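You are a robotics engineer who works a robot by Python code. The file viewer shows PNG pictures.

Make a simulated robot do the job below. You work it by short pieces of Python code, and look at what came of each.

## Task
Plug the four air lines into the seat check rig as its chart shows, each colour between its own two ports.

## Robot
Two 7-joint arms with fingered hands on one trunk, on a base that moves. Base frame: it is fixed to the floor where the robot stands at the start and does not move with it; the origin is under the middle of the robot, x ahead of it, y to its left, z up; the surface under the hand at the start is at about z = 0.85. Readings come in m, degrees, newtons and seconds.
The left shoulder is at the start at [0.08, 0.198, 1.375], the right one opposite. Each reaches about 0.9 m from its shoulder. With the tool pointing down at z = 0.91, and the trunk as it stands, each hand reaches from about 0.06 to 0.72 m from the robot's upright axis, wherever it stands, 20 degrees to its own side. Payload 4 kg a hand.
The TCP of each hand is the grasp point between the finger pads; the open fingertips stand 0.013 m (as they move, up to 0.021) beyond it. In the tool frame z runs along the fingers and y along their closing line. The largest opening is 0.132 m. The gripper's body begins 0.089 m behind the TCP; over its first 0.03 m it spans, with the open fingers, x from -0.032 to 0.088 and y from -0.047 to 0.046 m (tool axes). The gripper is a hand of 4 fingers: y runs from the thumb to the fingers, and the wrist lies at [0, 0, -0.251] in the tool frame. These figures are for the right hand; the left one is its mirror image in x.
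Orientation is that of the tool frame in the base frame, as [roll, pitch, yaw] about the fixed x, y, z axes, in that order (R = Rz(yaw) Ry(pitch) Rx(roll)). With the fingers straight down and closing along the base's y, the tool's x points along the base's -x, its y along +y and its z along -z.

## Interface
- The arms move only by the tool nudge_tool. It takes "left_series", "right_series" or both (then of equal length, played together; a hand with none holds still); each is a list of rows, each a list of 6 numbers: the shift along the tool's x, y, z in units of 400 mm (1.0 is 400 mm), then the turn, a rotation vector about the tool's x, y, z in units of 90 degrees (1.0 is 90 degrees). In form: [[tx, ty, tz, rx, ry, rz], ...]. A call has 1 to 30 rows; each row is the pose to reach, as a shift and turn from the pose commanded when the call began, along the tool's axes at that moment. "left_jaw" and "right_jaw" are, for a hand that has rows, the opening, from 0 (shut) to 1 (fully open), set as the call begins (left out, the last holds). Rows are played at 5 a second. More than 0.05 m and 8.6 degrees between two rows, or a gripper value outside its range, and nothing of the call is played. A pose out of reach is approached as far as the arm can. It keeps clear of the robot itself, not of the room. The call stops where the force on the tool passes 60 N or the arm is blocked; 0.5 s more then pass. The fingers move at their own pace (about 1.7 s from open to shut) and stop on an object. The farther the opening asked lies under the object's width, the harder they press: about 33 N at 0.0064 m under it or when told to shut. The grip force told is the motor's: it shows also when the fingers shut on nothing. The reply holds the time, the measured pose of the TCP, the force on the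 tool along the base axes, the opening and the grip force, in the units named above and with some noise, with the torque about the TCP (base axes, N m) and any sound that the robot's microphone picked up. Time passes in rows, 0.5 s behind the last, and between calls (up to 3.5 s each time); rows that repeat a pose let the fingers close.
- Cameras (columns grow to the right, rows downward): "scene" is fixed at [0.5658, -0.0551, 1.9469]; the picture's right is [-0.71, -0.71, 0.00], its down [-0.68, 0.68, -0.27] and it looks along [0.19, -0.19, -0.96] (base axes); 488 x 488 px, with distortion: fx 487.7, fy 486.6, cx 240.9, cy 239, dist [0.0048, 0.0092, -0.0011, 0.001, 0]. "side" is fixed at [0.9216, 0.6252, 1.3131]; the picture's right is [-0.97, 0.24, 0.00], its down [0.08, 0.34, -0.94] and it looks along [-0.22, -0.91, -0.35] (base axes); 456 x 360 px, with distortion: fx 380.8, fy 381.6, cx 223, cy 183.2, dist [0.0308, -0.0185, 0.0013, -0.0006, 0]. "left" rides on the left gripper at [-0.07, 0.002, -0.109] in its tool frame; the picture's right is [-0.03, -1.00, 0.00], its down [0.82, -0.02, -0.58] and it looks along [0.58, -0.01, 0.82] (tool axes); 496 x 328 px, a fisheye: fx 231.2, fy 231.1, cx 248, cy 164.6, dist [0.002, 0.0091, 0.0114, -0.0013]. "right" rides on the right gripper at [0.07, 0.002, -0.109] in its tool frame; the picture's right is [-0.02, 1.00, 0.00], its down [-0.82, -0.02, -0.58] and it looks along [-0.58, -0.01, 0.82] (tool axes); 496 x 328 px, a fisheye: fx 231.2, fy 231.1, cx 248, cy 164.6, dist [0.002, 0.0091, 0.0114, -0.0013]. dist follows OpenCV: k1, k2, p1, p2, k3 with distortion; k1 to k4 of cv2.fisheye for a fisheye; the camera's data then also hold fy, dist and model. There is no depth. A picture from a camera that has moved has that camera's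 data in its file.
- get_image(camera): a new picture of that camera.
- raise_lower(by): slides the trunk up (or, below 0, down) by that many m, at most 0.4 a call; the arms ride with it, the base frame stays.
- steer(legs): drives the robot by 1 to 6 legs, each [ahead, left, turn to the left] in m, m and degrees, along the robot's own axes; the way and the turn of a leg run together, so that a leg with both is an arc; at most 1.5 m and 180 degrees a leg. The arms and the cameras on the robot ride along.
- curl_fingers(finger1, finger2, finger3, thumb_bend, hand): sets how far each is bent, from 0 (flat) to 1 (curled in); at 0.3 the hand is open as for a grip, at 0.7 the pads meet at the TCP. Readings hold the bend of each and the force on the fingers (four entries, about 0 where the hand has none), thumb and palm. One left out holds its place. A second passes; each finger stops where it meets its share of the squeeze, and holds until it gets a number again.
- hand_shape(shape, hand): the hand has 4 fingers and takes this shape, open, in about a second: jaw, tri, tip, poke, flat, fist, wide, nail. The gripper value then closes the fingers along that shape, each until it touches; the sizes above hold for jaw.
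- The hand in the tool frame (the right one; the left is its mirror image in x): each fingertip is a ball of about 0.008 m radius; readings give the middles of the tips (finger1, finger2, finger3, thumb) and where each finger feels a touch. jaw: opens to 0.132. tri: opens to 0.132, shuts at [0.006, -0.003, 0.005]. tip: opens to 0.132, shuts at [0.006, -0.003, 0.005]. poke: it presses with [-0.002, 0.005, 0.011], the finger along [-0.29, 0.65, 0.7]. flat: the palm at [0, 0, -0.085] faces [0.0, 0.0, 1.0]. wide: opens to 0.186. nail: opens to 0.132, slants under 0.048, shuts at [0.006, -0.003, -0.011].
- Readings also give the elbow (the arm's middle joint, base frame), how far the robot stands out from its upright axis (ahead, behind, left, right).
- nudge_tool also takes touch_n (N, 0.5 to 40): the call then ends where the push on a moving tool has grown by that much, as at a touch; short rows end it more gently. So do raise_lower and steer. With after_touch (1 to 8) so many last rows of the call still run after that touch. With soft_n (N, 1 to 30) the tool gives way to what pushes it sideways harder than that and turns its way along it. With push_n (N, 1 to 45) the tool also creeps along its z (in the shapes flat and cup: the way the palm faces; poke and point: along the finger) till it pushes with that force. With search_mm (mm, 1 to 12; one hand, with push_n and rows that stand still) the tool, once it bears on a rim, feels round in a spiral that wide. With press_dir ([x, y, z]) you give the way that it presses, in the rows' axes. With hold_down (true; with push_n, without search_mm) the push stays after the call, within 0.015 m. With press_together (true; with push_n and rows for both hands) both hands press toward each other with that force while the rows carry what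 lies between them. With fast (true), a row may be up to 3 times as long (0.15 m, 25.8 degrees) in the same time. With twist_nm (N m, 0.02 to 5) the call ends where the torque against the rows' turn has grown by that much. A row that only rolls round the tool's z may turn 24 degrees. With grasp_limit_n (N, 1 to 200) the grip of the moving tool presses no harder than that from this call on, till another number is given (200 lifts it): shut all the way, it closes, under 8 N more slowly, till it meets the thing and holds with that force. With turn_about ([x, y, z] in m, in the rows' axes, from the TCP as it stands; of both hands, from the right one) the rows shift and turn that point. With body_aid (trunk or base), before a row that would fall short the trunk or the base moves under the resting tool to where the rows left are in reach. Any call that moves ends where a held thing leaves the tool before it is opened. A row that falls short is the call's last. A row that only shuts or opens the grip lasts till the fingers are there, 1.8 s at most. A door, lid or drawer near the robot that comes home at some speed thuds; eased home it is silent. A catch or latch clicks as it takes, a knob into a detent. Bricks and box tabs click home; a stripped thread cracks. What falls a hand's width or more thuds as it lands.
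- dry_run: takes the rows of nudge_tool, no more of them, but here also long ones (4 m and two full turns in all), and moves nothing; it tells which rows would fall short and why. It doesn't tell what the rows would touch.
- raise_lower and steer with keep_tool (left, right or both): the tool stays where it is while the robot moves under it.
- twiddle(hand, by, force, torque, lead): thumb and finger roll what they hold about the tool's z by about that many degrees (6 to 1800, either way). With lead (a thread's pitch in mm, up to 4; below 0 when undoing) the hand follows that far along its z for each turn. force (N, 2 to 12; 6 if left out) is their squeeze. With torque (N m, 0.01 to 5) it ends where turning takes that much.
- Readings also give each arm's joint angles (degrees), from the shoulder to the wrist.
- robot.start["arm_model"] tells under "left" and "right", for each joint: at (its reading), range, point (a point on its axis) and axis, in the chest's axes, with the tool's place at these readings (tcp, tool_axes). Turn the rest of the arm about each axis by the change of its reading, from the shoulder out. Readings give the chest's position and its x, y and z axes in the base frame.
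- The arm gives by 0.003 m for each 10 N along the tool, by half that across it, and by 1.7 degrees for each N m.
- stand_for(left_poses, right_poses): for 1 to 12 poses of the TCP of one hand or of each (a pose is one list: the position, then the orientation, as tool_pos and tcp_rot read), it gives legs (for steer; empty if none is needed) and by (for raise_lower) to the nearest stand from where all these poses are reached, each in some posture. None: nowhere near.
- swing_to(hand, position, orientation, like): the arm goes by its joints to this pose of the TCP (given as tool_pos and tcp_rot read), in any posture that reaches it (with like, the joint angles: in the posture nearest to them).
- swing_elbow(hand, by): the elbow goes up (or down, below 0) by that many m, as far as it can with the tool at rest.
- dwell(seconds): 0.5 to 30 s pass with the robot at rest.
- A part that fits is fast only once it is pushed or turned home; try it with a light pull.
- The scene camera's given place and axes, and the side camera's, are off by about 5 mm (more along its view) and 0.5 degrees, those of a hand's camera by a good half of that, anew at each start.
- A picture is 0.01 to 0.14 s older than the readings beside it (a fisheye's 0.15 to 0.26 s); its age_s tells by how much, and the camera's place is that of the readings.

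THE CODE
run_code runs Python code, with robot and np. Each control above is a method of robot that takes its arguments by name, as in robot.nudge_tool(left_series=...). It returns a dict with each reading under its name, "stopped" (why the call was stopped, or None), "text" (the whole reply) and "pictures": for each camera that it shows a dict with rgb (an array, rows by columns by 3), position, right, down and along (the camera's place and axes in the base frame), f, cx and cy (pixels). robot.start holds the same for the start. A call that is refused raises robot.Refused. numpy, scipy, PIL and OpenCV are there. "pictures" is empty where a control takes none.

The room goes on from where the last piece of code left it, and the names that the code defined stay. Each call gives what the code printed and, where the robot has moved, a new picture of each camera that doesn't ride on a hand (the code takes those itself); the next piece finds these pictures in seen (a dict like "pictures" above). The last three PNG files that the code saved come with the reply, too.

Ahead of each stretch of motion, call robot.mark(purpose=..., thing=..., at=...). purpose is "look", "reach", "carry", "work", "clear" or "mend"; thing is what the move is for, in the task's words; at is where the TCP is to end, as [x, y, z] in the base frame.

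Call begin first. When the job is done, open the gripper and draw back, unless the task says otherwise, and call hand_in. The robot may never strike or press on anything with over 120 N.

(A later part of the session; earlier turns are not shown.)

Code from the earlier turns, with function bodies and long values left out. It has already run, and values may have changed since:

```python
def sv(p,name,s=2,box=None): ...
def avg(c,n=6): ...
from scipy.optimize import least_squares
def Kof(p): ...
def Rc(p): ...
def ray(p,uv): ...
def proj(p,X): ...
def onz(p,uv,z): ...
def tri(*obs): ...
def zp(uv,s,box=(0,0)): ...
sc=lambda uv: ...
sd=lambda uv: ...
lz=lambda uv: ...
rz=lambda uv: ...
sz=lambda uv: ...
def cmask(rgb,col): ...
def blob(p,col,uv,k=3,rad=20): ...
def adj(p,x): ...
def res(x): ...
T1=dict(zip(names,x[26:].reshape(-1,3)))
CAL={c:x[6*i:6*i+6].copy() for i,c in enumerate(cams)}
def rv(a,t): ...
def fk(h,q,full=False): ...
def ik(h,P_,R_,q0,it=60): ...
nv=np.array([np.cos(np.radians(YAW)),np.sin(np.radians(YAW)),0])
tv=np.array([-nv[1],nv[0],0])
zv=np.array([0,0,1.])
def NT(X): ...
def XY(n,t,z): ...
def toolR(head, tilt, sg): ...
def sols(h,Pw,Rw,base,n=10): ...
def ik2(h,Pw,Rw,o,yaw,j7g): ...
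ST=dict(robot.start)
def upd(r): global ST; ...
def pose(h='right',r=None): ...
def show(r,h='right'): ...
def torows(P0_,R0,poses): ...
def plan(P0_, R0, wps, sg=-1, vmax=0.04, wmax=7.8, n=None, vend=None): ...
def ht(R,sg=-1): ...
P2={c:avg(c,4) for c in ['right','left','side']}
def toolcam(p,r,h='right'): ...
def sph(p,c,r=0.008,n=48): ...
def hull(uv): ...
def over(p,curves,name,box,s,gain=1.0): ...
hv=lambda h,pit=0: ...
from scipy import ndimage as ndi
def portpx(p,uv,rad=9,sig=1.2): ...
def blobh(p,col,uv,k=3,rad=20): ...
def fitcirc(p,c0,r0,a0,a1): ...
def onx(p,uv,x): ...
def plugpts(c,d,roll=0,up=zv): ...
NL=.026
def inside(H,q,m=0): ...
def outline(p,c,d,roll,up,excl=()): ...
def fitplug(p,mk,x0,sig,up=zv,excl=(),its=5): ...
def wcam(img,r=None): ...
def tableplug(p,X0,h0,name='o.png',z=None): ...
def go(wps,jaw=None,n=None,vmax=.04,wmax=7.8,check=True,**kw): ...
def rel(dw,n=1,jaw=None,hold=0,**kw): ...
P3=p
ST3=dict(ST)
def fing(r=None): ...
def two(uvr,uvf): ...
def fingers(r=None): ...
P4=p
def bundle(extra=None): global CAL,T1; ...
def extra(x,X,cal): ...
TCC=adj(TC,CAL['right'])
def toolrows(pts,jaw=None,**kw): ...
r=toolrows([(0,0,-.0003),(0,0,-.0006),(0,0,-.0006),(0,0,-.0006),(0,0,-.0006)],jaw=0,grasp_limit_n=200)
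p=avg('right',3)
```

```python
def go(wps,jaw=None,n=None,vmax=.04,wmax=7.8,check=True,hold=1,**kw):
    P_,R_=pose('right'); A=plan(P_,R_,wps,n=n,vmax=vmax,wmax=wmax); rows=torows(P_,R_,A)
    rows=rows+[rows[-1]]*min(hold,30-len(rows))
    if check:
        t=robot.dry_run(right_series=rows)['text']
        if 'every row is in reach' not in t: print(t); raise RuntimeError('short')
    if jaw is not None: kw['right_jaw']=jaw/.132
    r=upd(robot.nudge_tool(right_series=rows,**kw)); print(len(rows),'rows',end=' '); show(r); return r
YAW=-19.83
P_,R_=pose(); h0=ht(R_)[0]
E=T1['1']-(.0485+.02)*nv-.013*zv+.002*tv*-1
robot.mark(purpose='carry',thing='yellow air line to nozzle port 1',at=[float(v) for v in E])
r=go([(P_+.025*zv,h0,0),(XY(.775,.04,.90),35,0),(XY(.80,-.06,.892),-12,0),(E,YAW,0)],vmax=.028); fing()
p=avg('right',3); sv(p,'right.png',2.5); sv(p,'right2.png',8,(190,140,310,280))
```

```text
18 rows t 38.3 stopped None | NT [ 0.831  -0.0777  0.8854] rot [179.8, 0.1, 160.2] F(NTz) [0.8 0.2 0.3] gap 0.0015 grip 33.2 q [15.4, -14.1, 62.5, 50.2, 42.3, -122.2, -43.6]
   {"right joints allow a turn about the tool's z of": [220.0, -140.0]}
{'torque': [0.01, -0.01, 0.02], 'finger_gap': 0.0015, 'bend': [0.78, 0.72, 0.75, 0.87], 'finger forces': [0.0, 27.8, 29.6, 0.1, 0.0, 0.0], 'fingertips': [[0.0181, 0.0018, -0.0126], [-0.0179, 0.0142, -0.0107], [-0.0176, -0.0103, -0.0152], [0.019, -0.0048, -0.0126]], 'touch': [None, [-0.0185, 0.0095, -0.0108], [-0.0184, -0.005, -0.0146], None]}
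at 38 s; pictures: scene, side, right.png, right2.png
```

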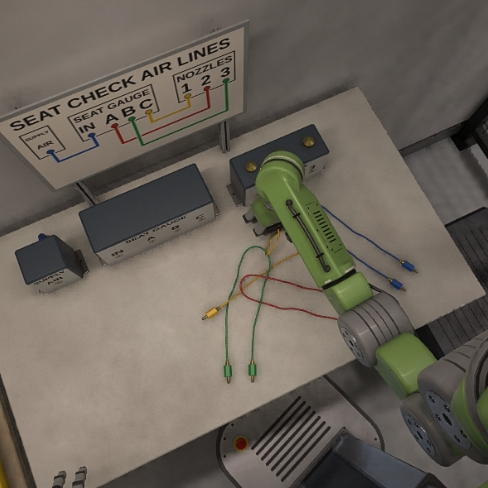

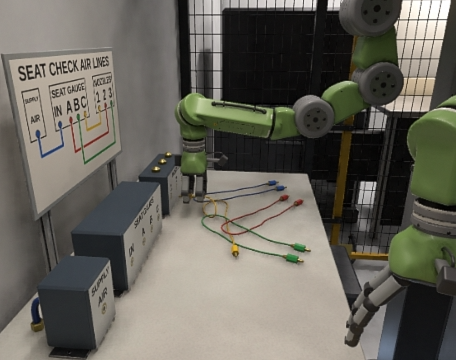

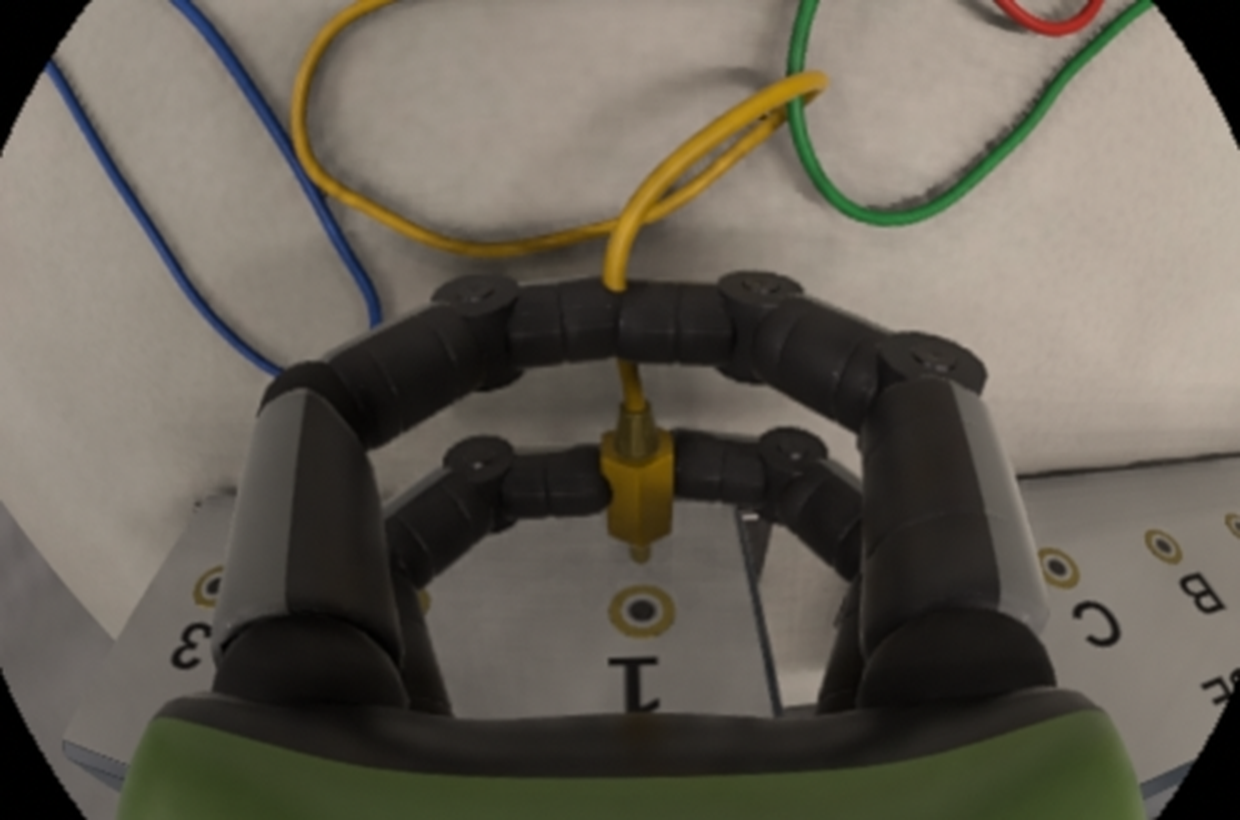

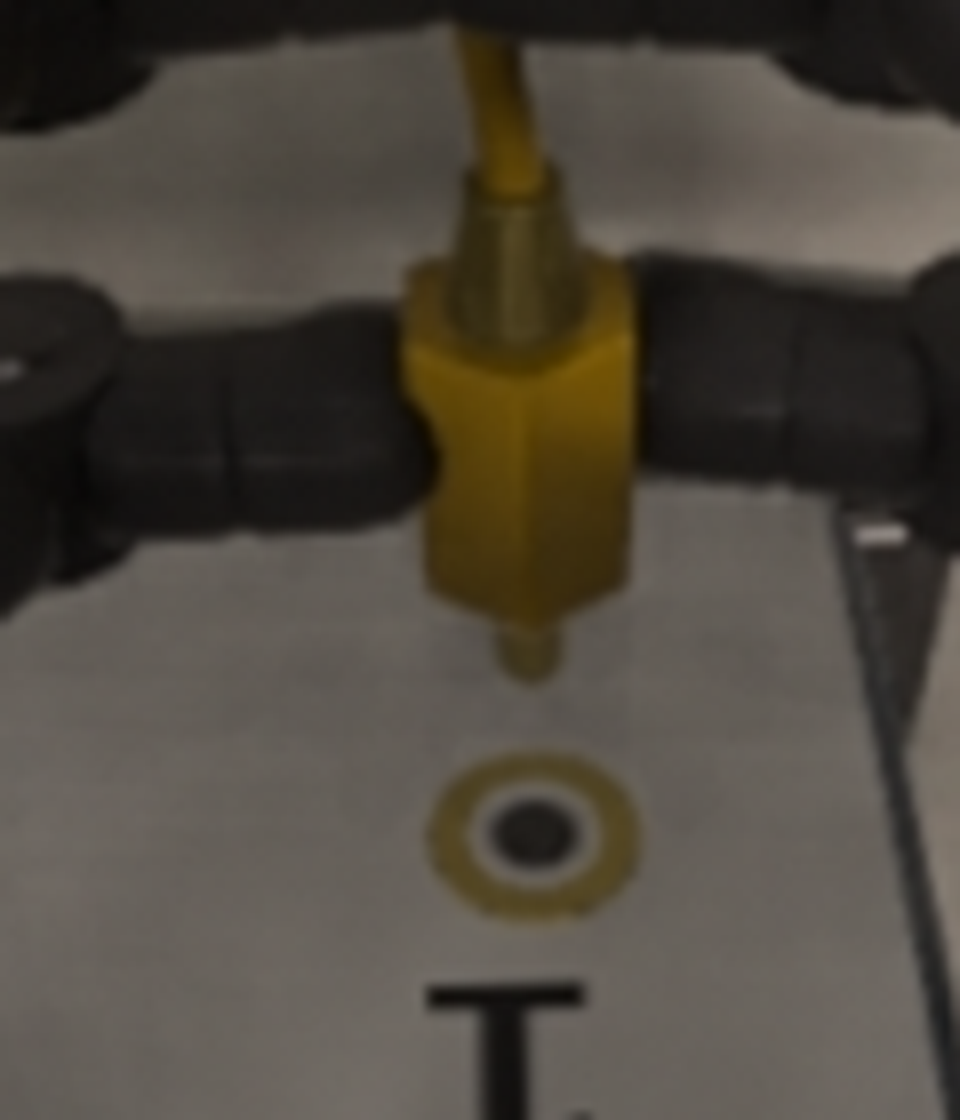

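```python
def tcam(img): q=dict(TCC); q['rgb']=img['rgb']; return q
UP=np.array([0,0,-1.])
def dvec(yaw,pit):
    a,b=np.radians([yaw,pit]); return np.array([-np.cos(a)*np.cos(b),np.sin(a)*np.cos(b),-np.sin(b)])
mkh=lambda x:(np.array(x[:3]),dvec(x[3],x[4]),np.radians(x[5]))
def wire(p,c,d,roll,up):
    V=plugpts(c,d,roll,up); U=proj(p,V['body']); cur=[U[:6],U[6:]]+[U[[i,i+6]] for i in range(6)]
    return cur+[hull(proj(p,V['nose'])),hull(proj(p,V['barb']))]
def handplug(img,x0=None,name='o.png',sig=None):
    p=tcam(img); tp=np.array(ST['right_fingertips']); mid=tp[1:3].mean(0)
    if x0 is None: x0=np.array([-.0225,mid[1],mid[2],0,0,30.])
    sig=np.array([.003,.002,.001,6,8,15]) if sig is None else sig
    ex=[hull(sph(TCC,t,.007)) for t in tp[1:3]]
    x,sd_,n,e=fitplug(p,mkh,np.array(x0,float),sig,up=UP,excl=ex,its=6)
    over(img,wire(p,*mkh(x),UP),name,(205,145,305,265),9,1.8)
    tip=x[:3]+NL*dvec(x[3],x[4]); print('in hand',x,'sd',sd_,n,round(e,2),'tip',tip); return x,tip
xh,tip=handplug(p)
def ringfit(img,X0,nrm,cam):
    # outer edge of the brass ring -> ellipse centre and size
    a=np.cross(nrm,[0,0,1.]); a/=np.linalg.norm(a); b=np.cross(nrm,a); im=img['rgb'].astype(float); ch=(im[...,0]+im[...,1])/2-im[...,2]; ch=ch/im.mean(2)
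    X=X0.copy(); R0=RR
    for it in range(4):
        M=[]
        for t in np.linspace(0,2*np.pi,48,endpoint=False):
            e=np.cos(t)*a+np.sin(t)*b; rs=np.linspace(R0-.0018,R0+.0025,40); uv=proj(cam,X+np.outer(rs,e)); v=ndi.map_coordinates(ch,[uv[:,1],uv[:,0]],order=1,mode='nearest'); g=ndi.map_coordinates(im.mean(2),[uv[:,1],uv[:,0]],order=1,mode='nearest')
            if v[:20].max()-v[-1]<.18 or v[-1]>.3 or g[-1]<.6*np.median(g[:10]): continue
            j=np.where(v>(v[:20].max()+v[-1])/2)[0].max(); M.append((e,uv[j]*.5+uv[min(j+1,39)]*.5))
        E=np.array([m[0] for m in M]); Q=np.array([m[1] for m in M])
        def rs_(x):
            Xc=X+x[0]*a+x[1]*b; U=proj(cam,Xc+x[2]*E); n_=U-proj(cam,Xc); n_/=np.linalg.norm(n_,axis=1)[:,None]; return ((U-Q)*n_).sum(1)
        s=least_squares(rs_,[0,0,R0],x_scale=.001,loss='soft_l1',f_scale=.2); X=X+s.x[0]*a+s.x[1]*b; R0=s.x[2]
    return X,R0,len(M),np.std(s.fun)
RR=.0095; pw=wcam(p); FN=.8985
def onface(cam,uv,N=None):
    o,d=ray(cam,uv); return o+d*((FN if N is None else N)-o@nv)/(d@nv)
for k in ['3','1','C','B']:
    q=portpx(p,proj(pw,T1[k]),4); X=onface(pw,q); print(k,q,proj(pw,T1[k]),NT(X))
    if k in '1C': X,R0,n,e=ringfit(p,X,nv,pw); print('  ring',NT(X),R0,n,e)
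P_,R_=pose(); print('tip world',NT(P_+R_@tip),'dir',NT(R_@dvec(xh[3],xh[4])))
```

```text
in hand [-0.0193  0.0023 -0.0145  1.0213 -4.6894 28.6553] sd [0.0004 0.     0.0005 0.152  0.7042 0.9178] 74 0.26 tip [-0.0453  0.0027 -0.0124]
3 [ 84.9716 234.1309] [ 86.4245 233.3592] [ 0.8985 -0.216   0.8993]
1 [256.3885 243.833 ] [254.3052 242.9892] [ 0.8985 -0.0746  0.8988]
code34:21: RuntimeWarning: invalid value encountered in divide
  a=np.cross(nrm,[0,0,1.]); a/=np.linalg.norm(a); b=np.cross(nrm,a); im=img['rgb'].astype(float); ch=(im[...,0]+im[...,1])/2-im[...,2]; ch=ch/im.mean(2)
  ring [ 0.8985 -0.0746  0.8988] 0.008939365553358945 48 0.09925790414757169
C [422.3393 226.5767] [423.1139 225.9282] [0.8985 0.0645 0.8987]
  ring [0.8985 0.0648 0.8987] 0.008900755772150683 42 0.2324766909722898
B [464.9454 218.0104] [465.9611 217.3192] [0.8985 0.1238 0.8987]
tip world [ 0.8762 -0.075   0.8978] dir [ 0.9966  0.0193 -0.08  ]
at 38 s; pictures: o.png
```

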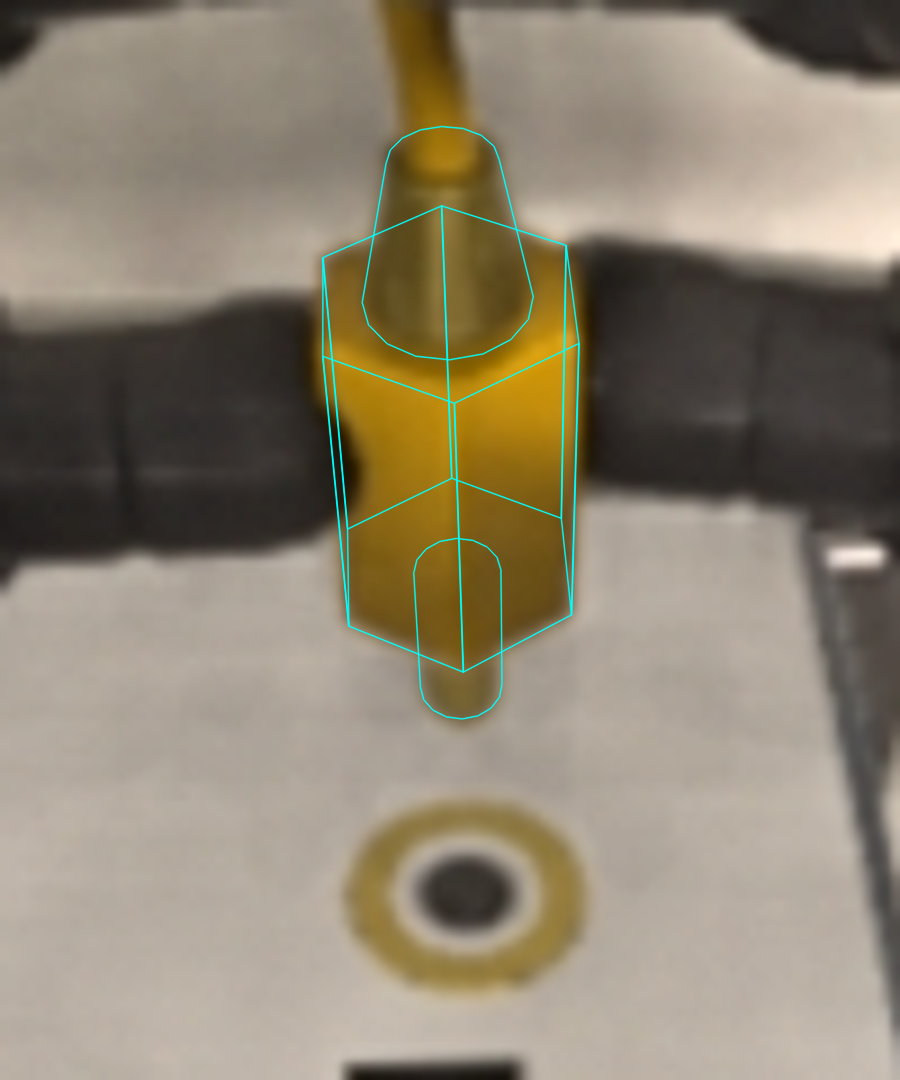

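```python
import warnings; warnings.filterwarnings('ignore')
def test(img,r,X,hd):
    P_,R_=pose('right',r); c=R_.T@(X-P_); d=R_.T@hv(hd); x0=np.array([*c,np.degrees(np.arctan2(d[1],-d[0])),0,0])
    x,sd_,n,e=fitplug(tcam(img),mkh,x0,np.array([.004,.002,.004,6,8,5]),up=UP,its=6); print(x0,'->',x,n,round(e,2))
ST2={'right_tool_pos':[0.7583,-0.1212,0.9248],'right_tcp_rot':[179.8,-0.1,-99.0]}
test(P2['right'],ST2,XY(.7566,.1413,.857),81.3); test(P3,ST3,XY(.757,.1415,.857),81.3); test(P4,{'right_tool_pos':[0.7555,-0.146,0.8928],'right_tcp_rot':[-179.7,-0.1,-98.9]},XY(.7562,.1417,.857),81.9)
sd_=avg('side',8); Dc=adj(sd_,CAL['side']); c_=P_+R_@xh[:3]; u=proj(Dc,c_); print(u)
over(sd_,[hull(proj(Dc,v)) for v in plugpts(c_,R_@dvec(xh[3],xh[4])).values()],'o2.png',(int(u[0])-25,int(u[1])-20,int(u[0])+25,int(u[1])+20),20,1.4)
```

```text
[ 0.0027 -0.002   0.0678  0.3003  0.      0.    ] -> [ 0.0024 -0.002   0.0673  0.1284 -3.1706  0.3564] 101 0.15
[-0.0214  0.0004  0.0084  0.1997  0.      0.    ] -> [-0.0227  0.0002  0.0073  0.0639 -2.7402 -1.8142] 104 0.22
[-0.0226 -0.0002  0.0358  0.7995  0.      0.    ] -> [-0.0233 -0.0002  0.0361  0.8192 -2.9999 -0.3221] 95 0.2
[187.8132 195.5407]
at 38 s; pictures: o2.png
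```

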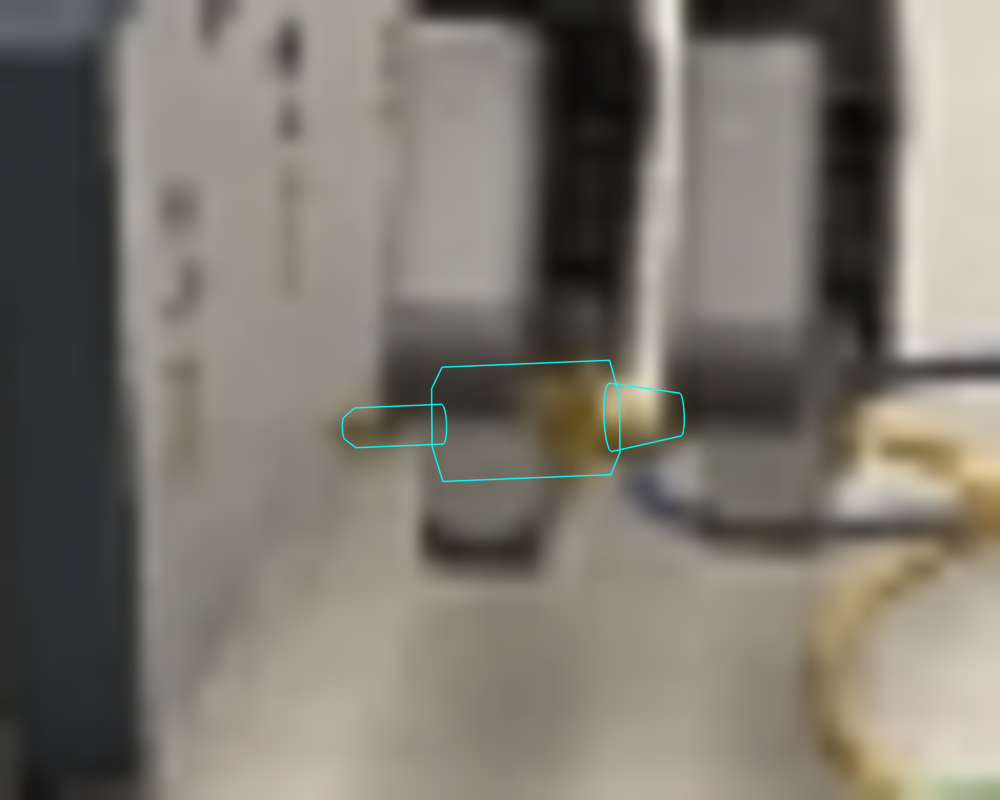

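```python
def plugpts(c,d,roll=0,up=zv):
    d=d/np.linalg.norm(d); s=np.cross(up,d); s/=np.linalg.norm(s); u=np.cross(d,s)
    ring=lambda x,r,n,ph=0: np.array([c+x*d+r*(np.cos(t+ph)*s+np.sin(t+ph)*u) for t in np.arange(n)*2*np.pi/n])
    return dict(body=np.vstack([ring(.012,.0081,6,roll),ring(-.012,.0081,6,roll)]),nose=np.vstack([ring(.012,.0028,16),ring(NL-.002,.0028,16),ring(NL,.0014,16)]),barb=np.vstack([ring(-.012,.005,16),ring(-.0215,.003,16)]))
for NL in (.026,.025):
    print(NL); test(P2['right'],ST2,XY(.7566,.1413,.857),81.3); test(P3,ST3,XY(.757,.1415,.857),81.3); test(P4,{'right_tool_pos':[0.7555,-0.146,0.8928],'right_tcp_rot':[-179.7,-0.1,-98.9]},XY(.7562,.1417,.857),81.9)
    xh,tip=handplug(p)
```

```text
0.026
[ 0.0027 -0.002   0.0678  0.3003  0.      0.    ] -> [ 0.0024 -0.002   0.0674  0.1373 -2.1352  0.167 ] 98 0.14
[-0.0214  0.0004  0.0084  0.1997  0.      0.    ] -> [-0.0228  0.0002  0.0074  0.0778 -1.9688 -1.8066] 102 0.2
[-0.0226 -0.0002  0.0358  0.7995  0.      0.    ] -> [-0.0234 -0.0002  0.0363  0.8401 -2.2587 -0.3834] 95 0.2
in hand [-0.0199  0.0023 -0.0138  1.0487 -3.0521 28.6053] sd [0.0004 0.     0.0005 0.1622 0.6322 1.015 ] 73 0.28 tip [-0.0458  0.0027 -0.0125]
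0.025
[ 0.0027 -0.002   0.0678  0.3003  0.      0.    ] -> [ 0.0021 -0.002   0.0679  0.2371  2.501  -0.2157] 97 0.15
[-0.0214  0.0004  0.0084  0.1997  0.      0.    ] -> [-0.0233  0.0002  0.008   0.0636  0.2775 -1.6032] 102 0.22
[-0.0226 -0.0002  0.0358  0.7995  0.      0.    ] -> [-0.0239 -0.0002  0.0371  0.9021  0.6248 -0.5326] 97 0.21
in hand [-0.0205  0.0023 -0.0132  1.074  -1.0832 28.5779] sd [0.0005 0.     0.0005 0.167  0.7425 1.1307] 76 0.35 tip [-0.0455  0.0027 -0.0127]
at 38 s; pictures: o.png
```

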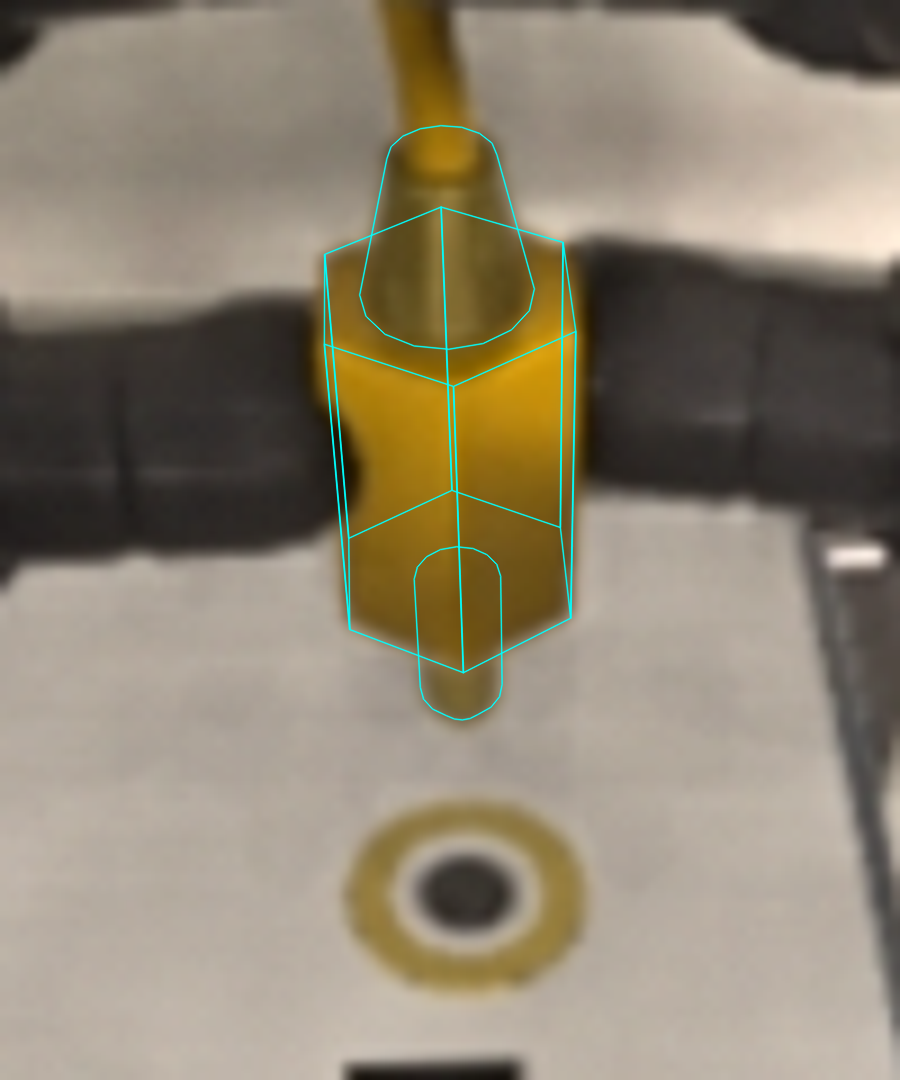

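```python
NL=.0253
xh,tip=handplug(p)
def aligned(X,xh,s):
    R=toolR(YAW-xh[3],-xh[4],-1); tip=xh[:3]+NL*dvec(xh[3],xh[4]); return X-s*nv-R@tip,YAW-xh[3],-xh[4]
Xp,_,_,_=ringfit(p,onface(pw,portpx(p,proj(pw,T1['1']),4)),nv,pw); print(NT(Xp))
def tipw(r=None):
    P_,R_=pose('right',r); return NT(P_+R_@(xh[:3]+NL*dvec(xh[3],xh[4])))
robot.mark(purpose='work',thing='yellow air line into nozzle port 1',at=[float(v) for v in aligned(Xp,xh,-.013)[0]])
r=go([aligned(Xp,xh,.004)],vmax=.008,hold=1); print('tip',tipw())
p=avg('right',3); over(p,[proj(wcam(p),Xp)],'o2.png',(205,145,305,265),9,1.8)
r=rel(.018*nv,n=10,touch_n=5); print('tip',tipw()); fing(); print(r['text'].split('chest axes')[1])
p=avg('right',3); sv(p,'right2.png',8,(190,140,310,280))
```

```text
in hand [-0.0204  0.0023 -0.0133  1.0491 -1.5789 28.4544] sd [0.0004 0.     0.0005 0.1669 0.7006 1.099 ] 74 0.32 tip [-0.0457  0.0027 -0.0126]
[ 0.8985 -0.0746  0.8988]
6 rows t 39.8 stopped None | NT [ 0.8468 -0.0755  0.8843] rot [-179.8, 1.3, 159.4] F(NTz) [0.2 1.1 0.1] gap 0.0015 grip 33.1 q [15.1, -10.7, 60.4, 48.6, 40.5, -119.8, -43.8]
   {"right joints allow a turn about the tool's z of": [220.0, -130.0]}
tip [ 0.8922 -0.0733  0.8979]
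t 41.9 stopped stopped in row 8 (right hand): the force on the tool changed by as much as was asked; the commanded pose now lies on the row's line, as far along as the tool got | NT [ 0.8579 -0.0765  0.8854] rot [-179.8, 1.4, 159.3] F(NTz) [ 2.8 -0.2  1.5] gap 0.0001 grip 32.9 q [15.3, -8.2, 59.1, 47.1, 40.1, -119.0, -44.4]
   {"right joints allow a turn about the tool's z of": [220.0, -130.0], 'stopped in row 8 (right hand)': "the force on the tool changed by as much as was asked; the commanded pose now lies on the row's line, as far along as the tool got"}
tip [ 0.9032 -0.0744  0.8991]
{'torque': [0.01, 0.0, -0.02], 'finger_gap': 0.0001, 'bend': [0.78, 0.72, 0.75, 0.86], 'finger forces': [0.1, 28.8, 32.1, 0.1, 0.1, 0.0], 'fingertips': [[0.0176, 0.003, -0.0127], [-0.0182, 0.014, -0.0109], [-0.0177, -0.0102, -0.0146], [0.0177, -0.005, -0.0119]], 'touch': [None, [-0.0183, 0.0086, -0.0109], [-0.0178, -0.005, -0.0153], None]}
: [[1.0, -0.0016, -0.0017], [0.0016, 1.0, 0.0003], [0.0017, -0.0003, 1.0]]
stopped in row 8 (right hand): the force on the tool changed by as much as was asked; the commanded pose now lies on the row's line, as far along as the tool got
at 42 s; pictures: scene, side, o.png, o2.png, right2.png
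```

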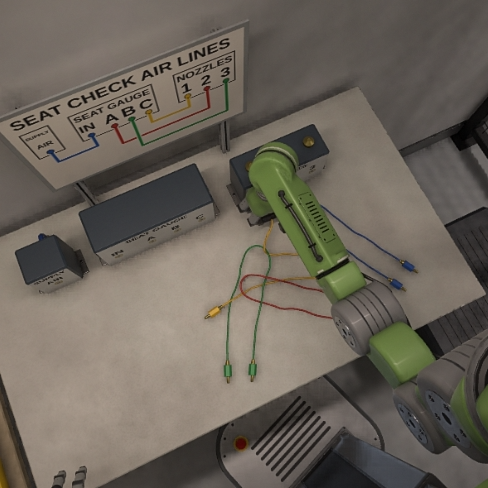

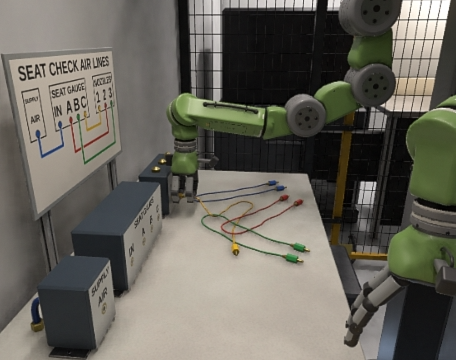

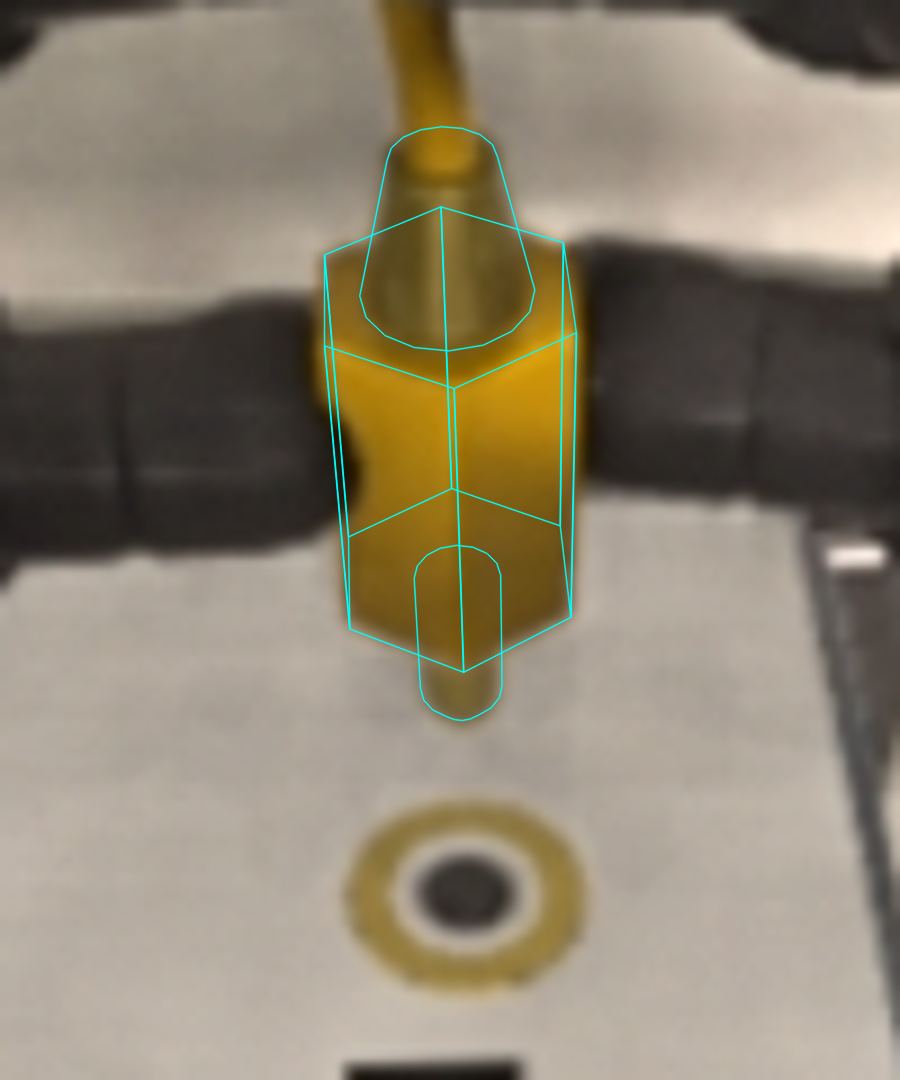

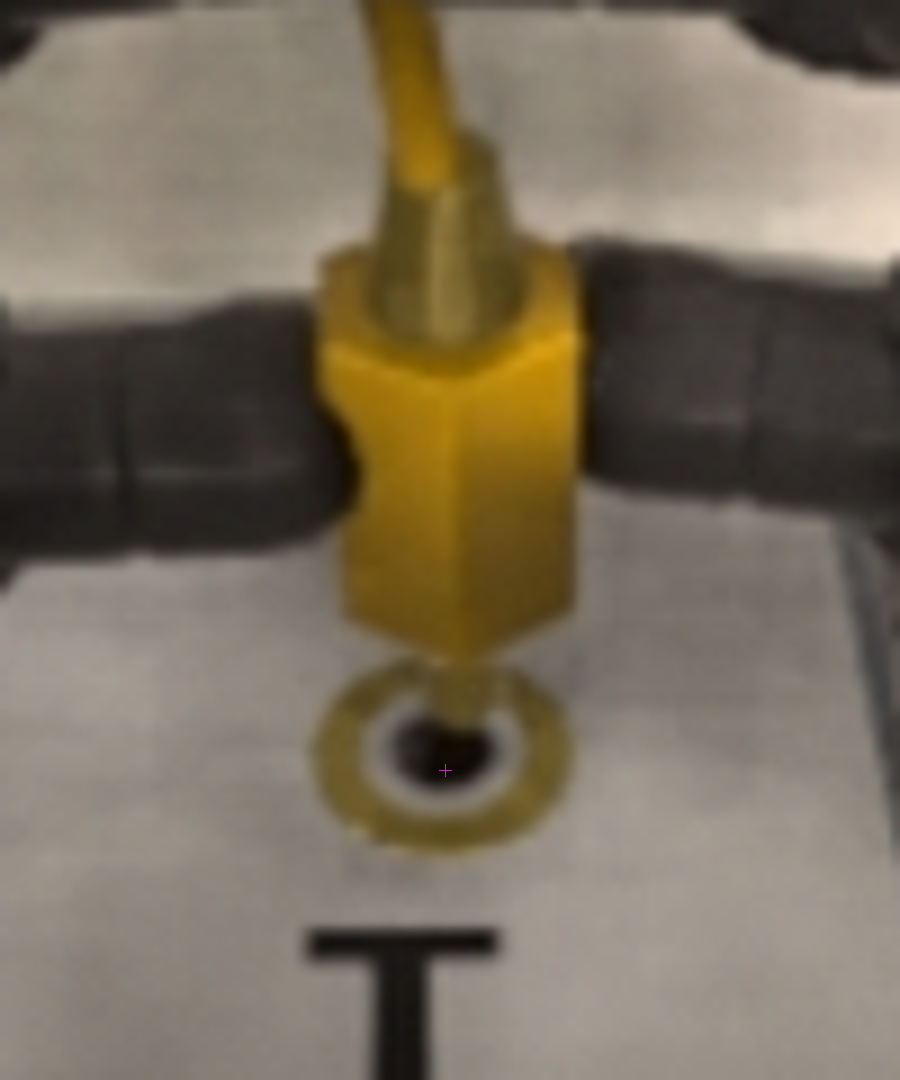

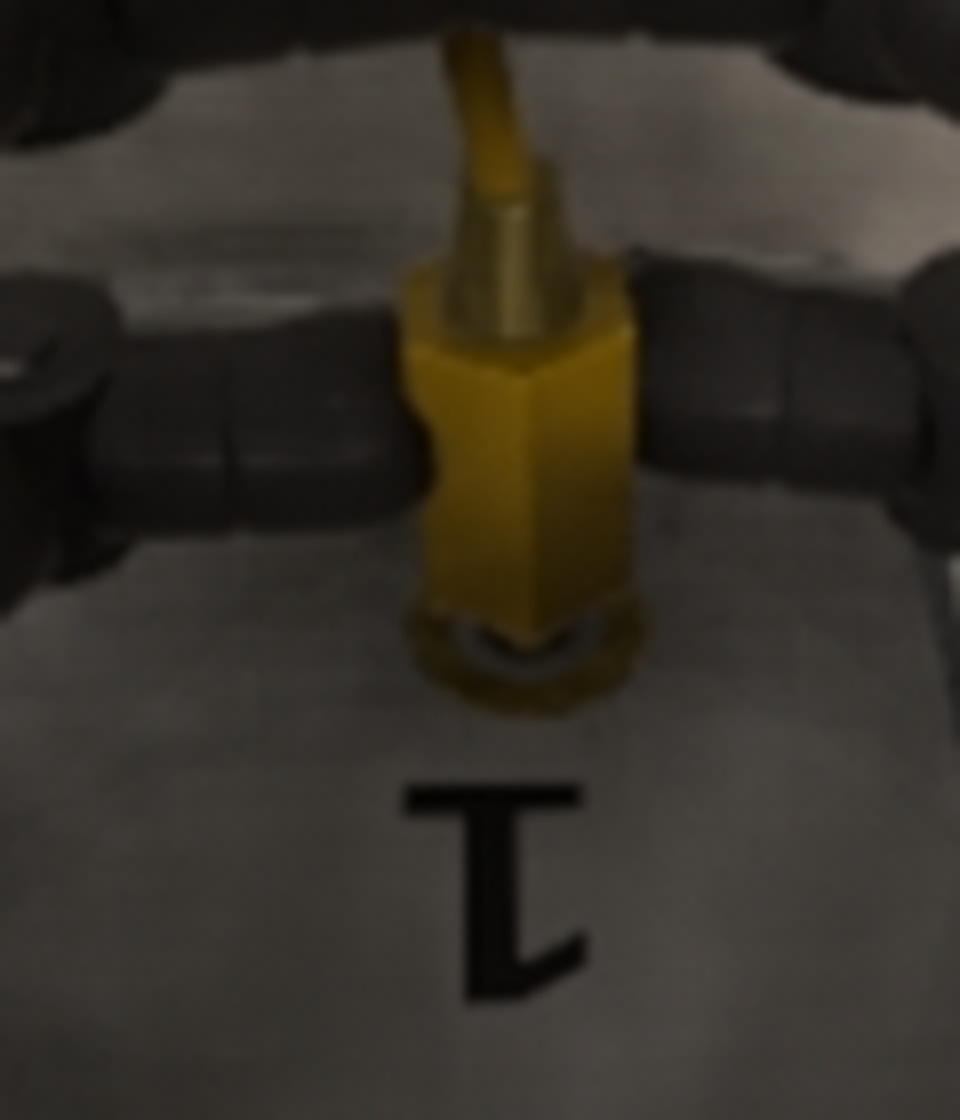

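```python
def press(F,n=10,**kw):
    P_,R_=pose(); r=upd(robot.nudge_tool(right_series=[[0]*6]*n,push_n=F,press_dir=[float(v) for v in R_.T@nv],**kw)); show(r); print('tip',tipw()); return r
r=press(15,8); fing(); print(r['text'].split('chest axes')[1])
p=avg('right',3); over(p,[],'o2.png',(195,145,315,285),8,2.2)
```

```text
t 43.6 stopped None | NT [ 0.8607 -0.0772  0.8832] rot [-179.7, 1.3, 159.4] F(NTz) [-13.9  -1.6   0.9] gap 0.0001 grip 32.8 q [15.3, -6.0, 57.8, 45.6, 39.6, -118.4, -44.9]
   {"right joints allow a turn about the tool's z of": [220.0, -130.0]}
tip [ 0.9061 -0.075   0.8968]
{'torque': [-0.08, -0.25, -0.04], 'finger_gap': 0.0001, 'bend': [0.78, 0.72, 0.76, 0.86], 'finger forces': [0.0, 29.2, 31.5, 0.0, 0.0, 0.0], 'fingertips': [[0.0176, 0.003, -0.0127], [-0.0182, 0.014, -0.0109], [-0.0177, -0.0102, -0.0146], [0.0177, -0.005, -0.0119]], 'touch': [None, [-0.0189, 0.0091, -0.0107], [-0.0178, -0.0046, -0.0145], None]}
: [[1.0, -0.0018, 0.001], [0.0018, 1.0, -0.0006], [-0.001, 0.0006, 1.0]]
at 44 s; pictures: scene, side, o2.png
```

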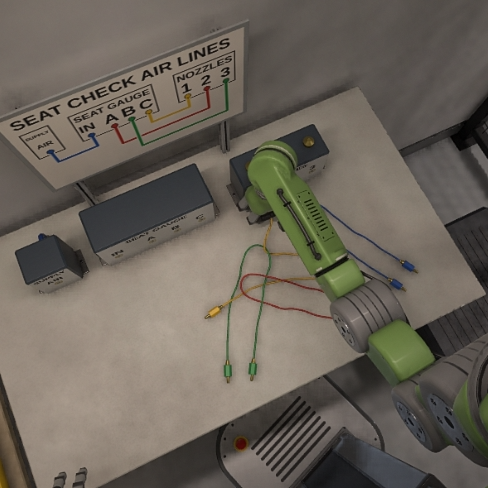

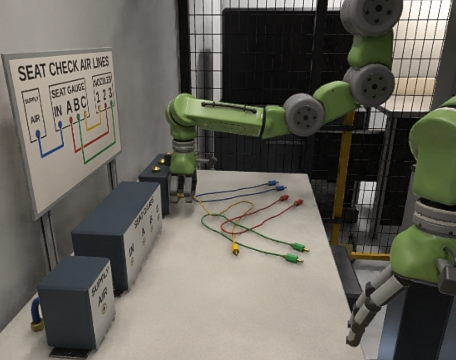

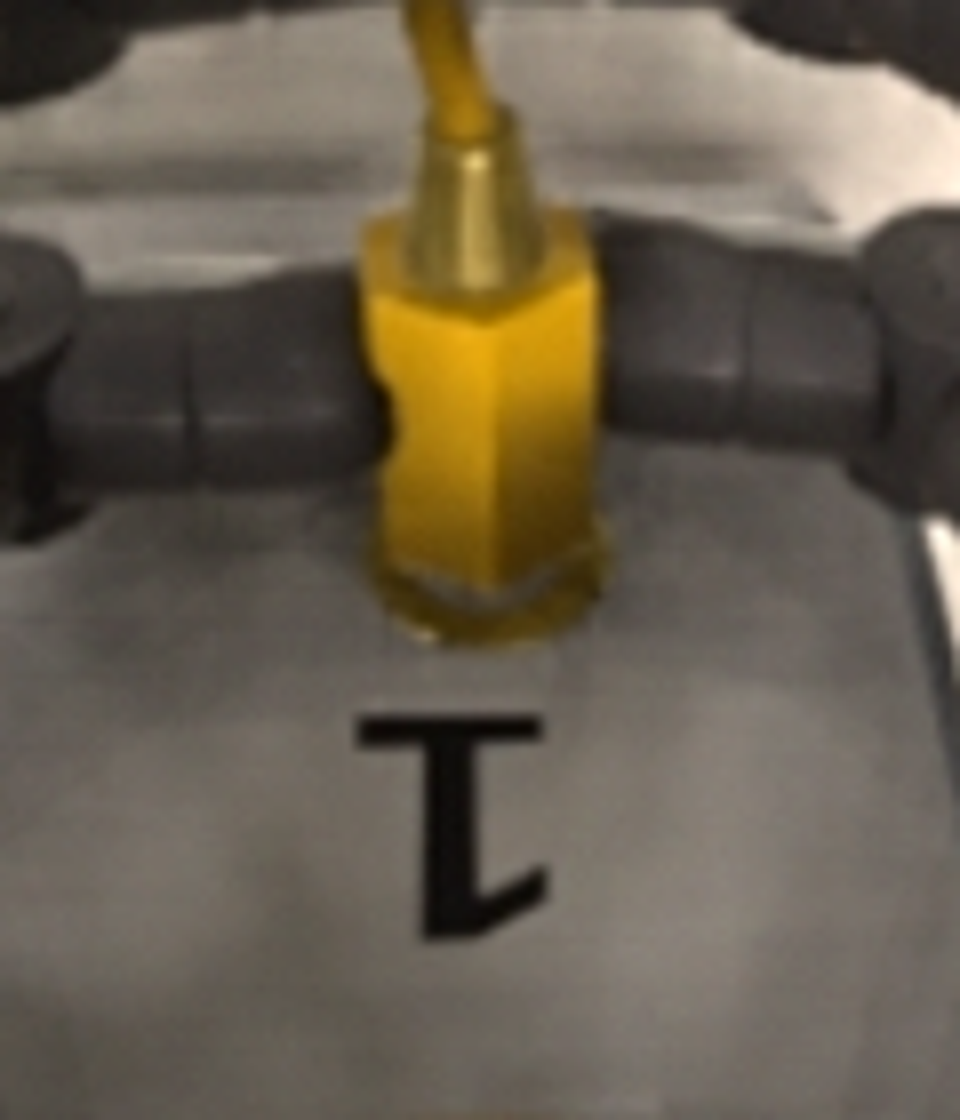

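```python
r=press(25,8); fing(); print(r['text'].split('chest axes')[1])
p=avg('right',3); over(p,[],'o2.png',(195,145,315,285),8,2.2)
```

```text
t 45.5 stopped None | NT [ 0.8658 -0.0768  0.8848] rot [-179.9, 1.6, 159.2] F(NTz) [-23.4   1.3   3.4] gap 0.0001 grip 33.2 q [15.5, -4.4, 56.6, 44.7, 39.3, -117.4, -45.5]
   {"right joints allow a turn about the tool's z of": [220.0, -130.0], 'heard': 'snap'}
tip [ 0.9111 -0.0748  0.8986]
{'torque': [-0.1, -0.37, 0.01], 'finger_gap': 0.0001, 'bend': [0.78, 0.72, 0.76, 0.86], 'finger forces': [0.0, 30.6, 32.0, 0.1, 0.0, 0.0], 'fingertips': [[0.0176, 0.003, -0.0127], [-0.0178, 0.0143, -0.0116], [-0.0181, -0.0098, -0.0159], [0.0177, -0.005, -0.0119]], 'touch': [None, [-0.0186, 0.0088, -0.0112], [-0.0188, -0.0051, -0.015], None]}
: [[1.0, -0.0018, 0.0026], [0.0018, 1.0, -0.0016], [-0.0026, 0.0016, 1.0]]
heard: snap
at 45 s; pictures: scene, side, o2.png
```

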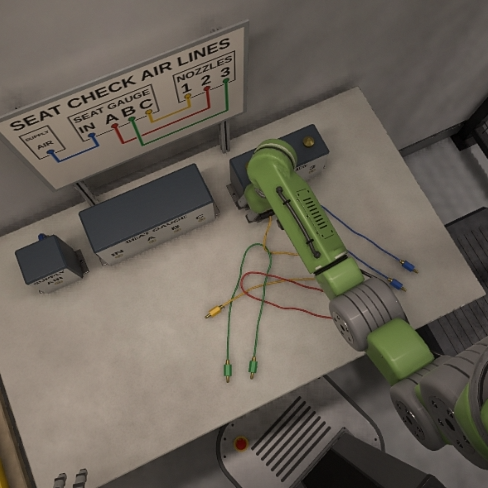

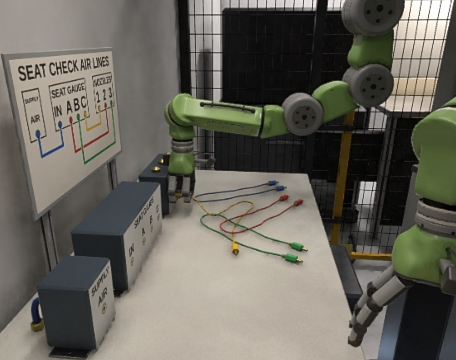

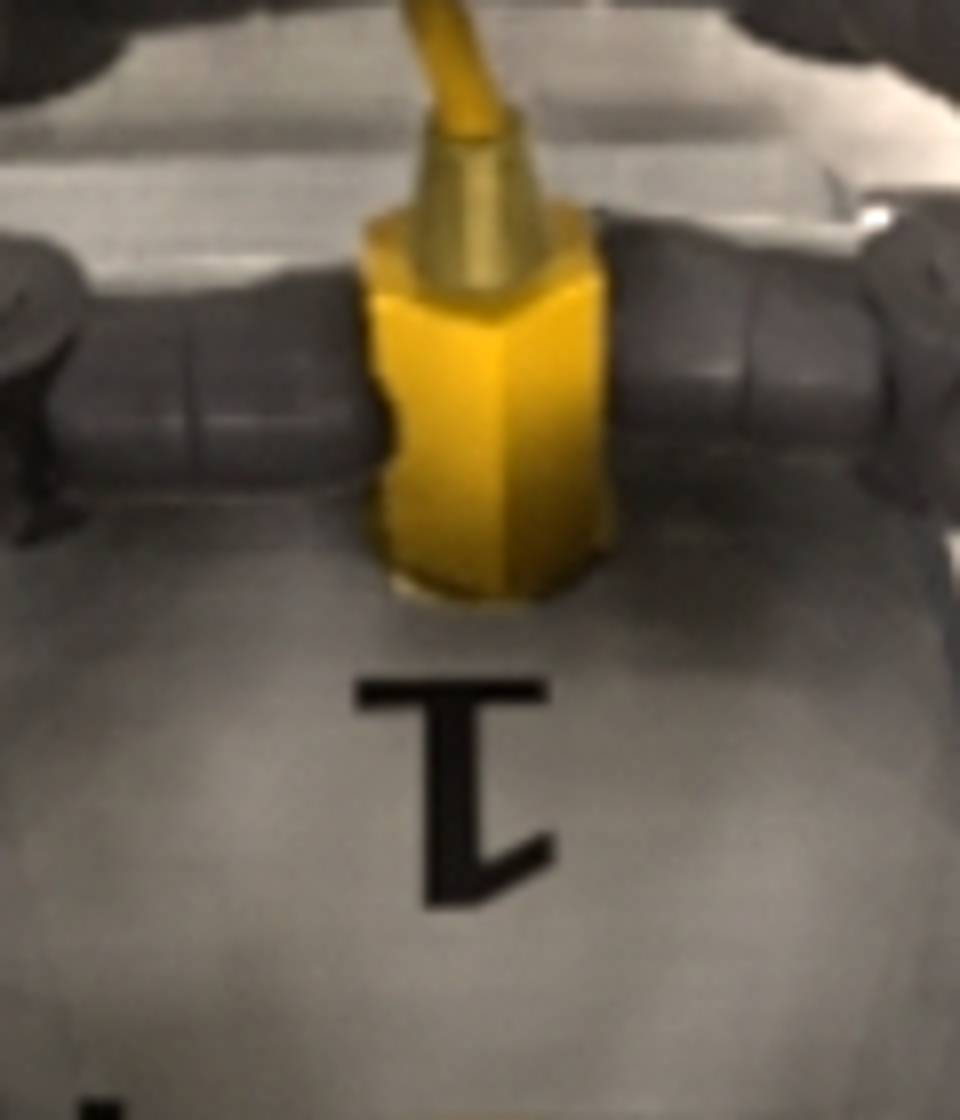

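```python
def pull(F=7,n=5):
    P_,R_=pose(); r=upd(robot.nudge_tool(right_series=[[0]*6]*n,push_n=F,press_dir=[float(v) for v in R_.T@(-nv)])); show(r); print('tip',tipw()); return r
r=pull(); fing()
p=avg('right',3); over(p,[],'o2.png',(195,145,315,285),8,2.2)
```

```text
t 46.8 stopped None | NT [ 0.8639 -0.0765  0.8845] rot [179.8, 1.6, 158.9] F(NTz) [ 9.2 -0.7 -1.1] gap 0.0 grip 33.1 q [15.5, -7.4, 59.1, 46.3, 40.3, -118.7, -44.3]
   {"right joints allow a turn about the tool's z of": [220.0, -130.0]}
tip [ 0.9093 -0.0748  0.8984]
{'torque': [0.05, 0.21, -0.04], 'finger_gap': 0.0, 'bend': [0.78, 0.72, 0.75, 0.86], 'finger forces': [0.1, 28.9, 33.2, 0.0, 0.0, 0.1], 'fingertips': [[0.0176, 0.003, -0.0127], [-0.0186, 0.0135, -0.0109], [-0.0174, -0.0093, -0.0151], [0.0183, -0.0035, -0.0115]], 'touch': [None, [-0.0187, 0.0092, -0.0107], [-0.0191, -0.0053, -0.0137], None]}
at 47 s; pictures: scene, side, o2.png
```

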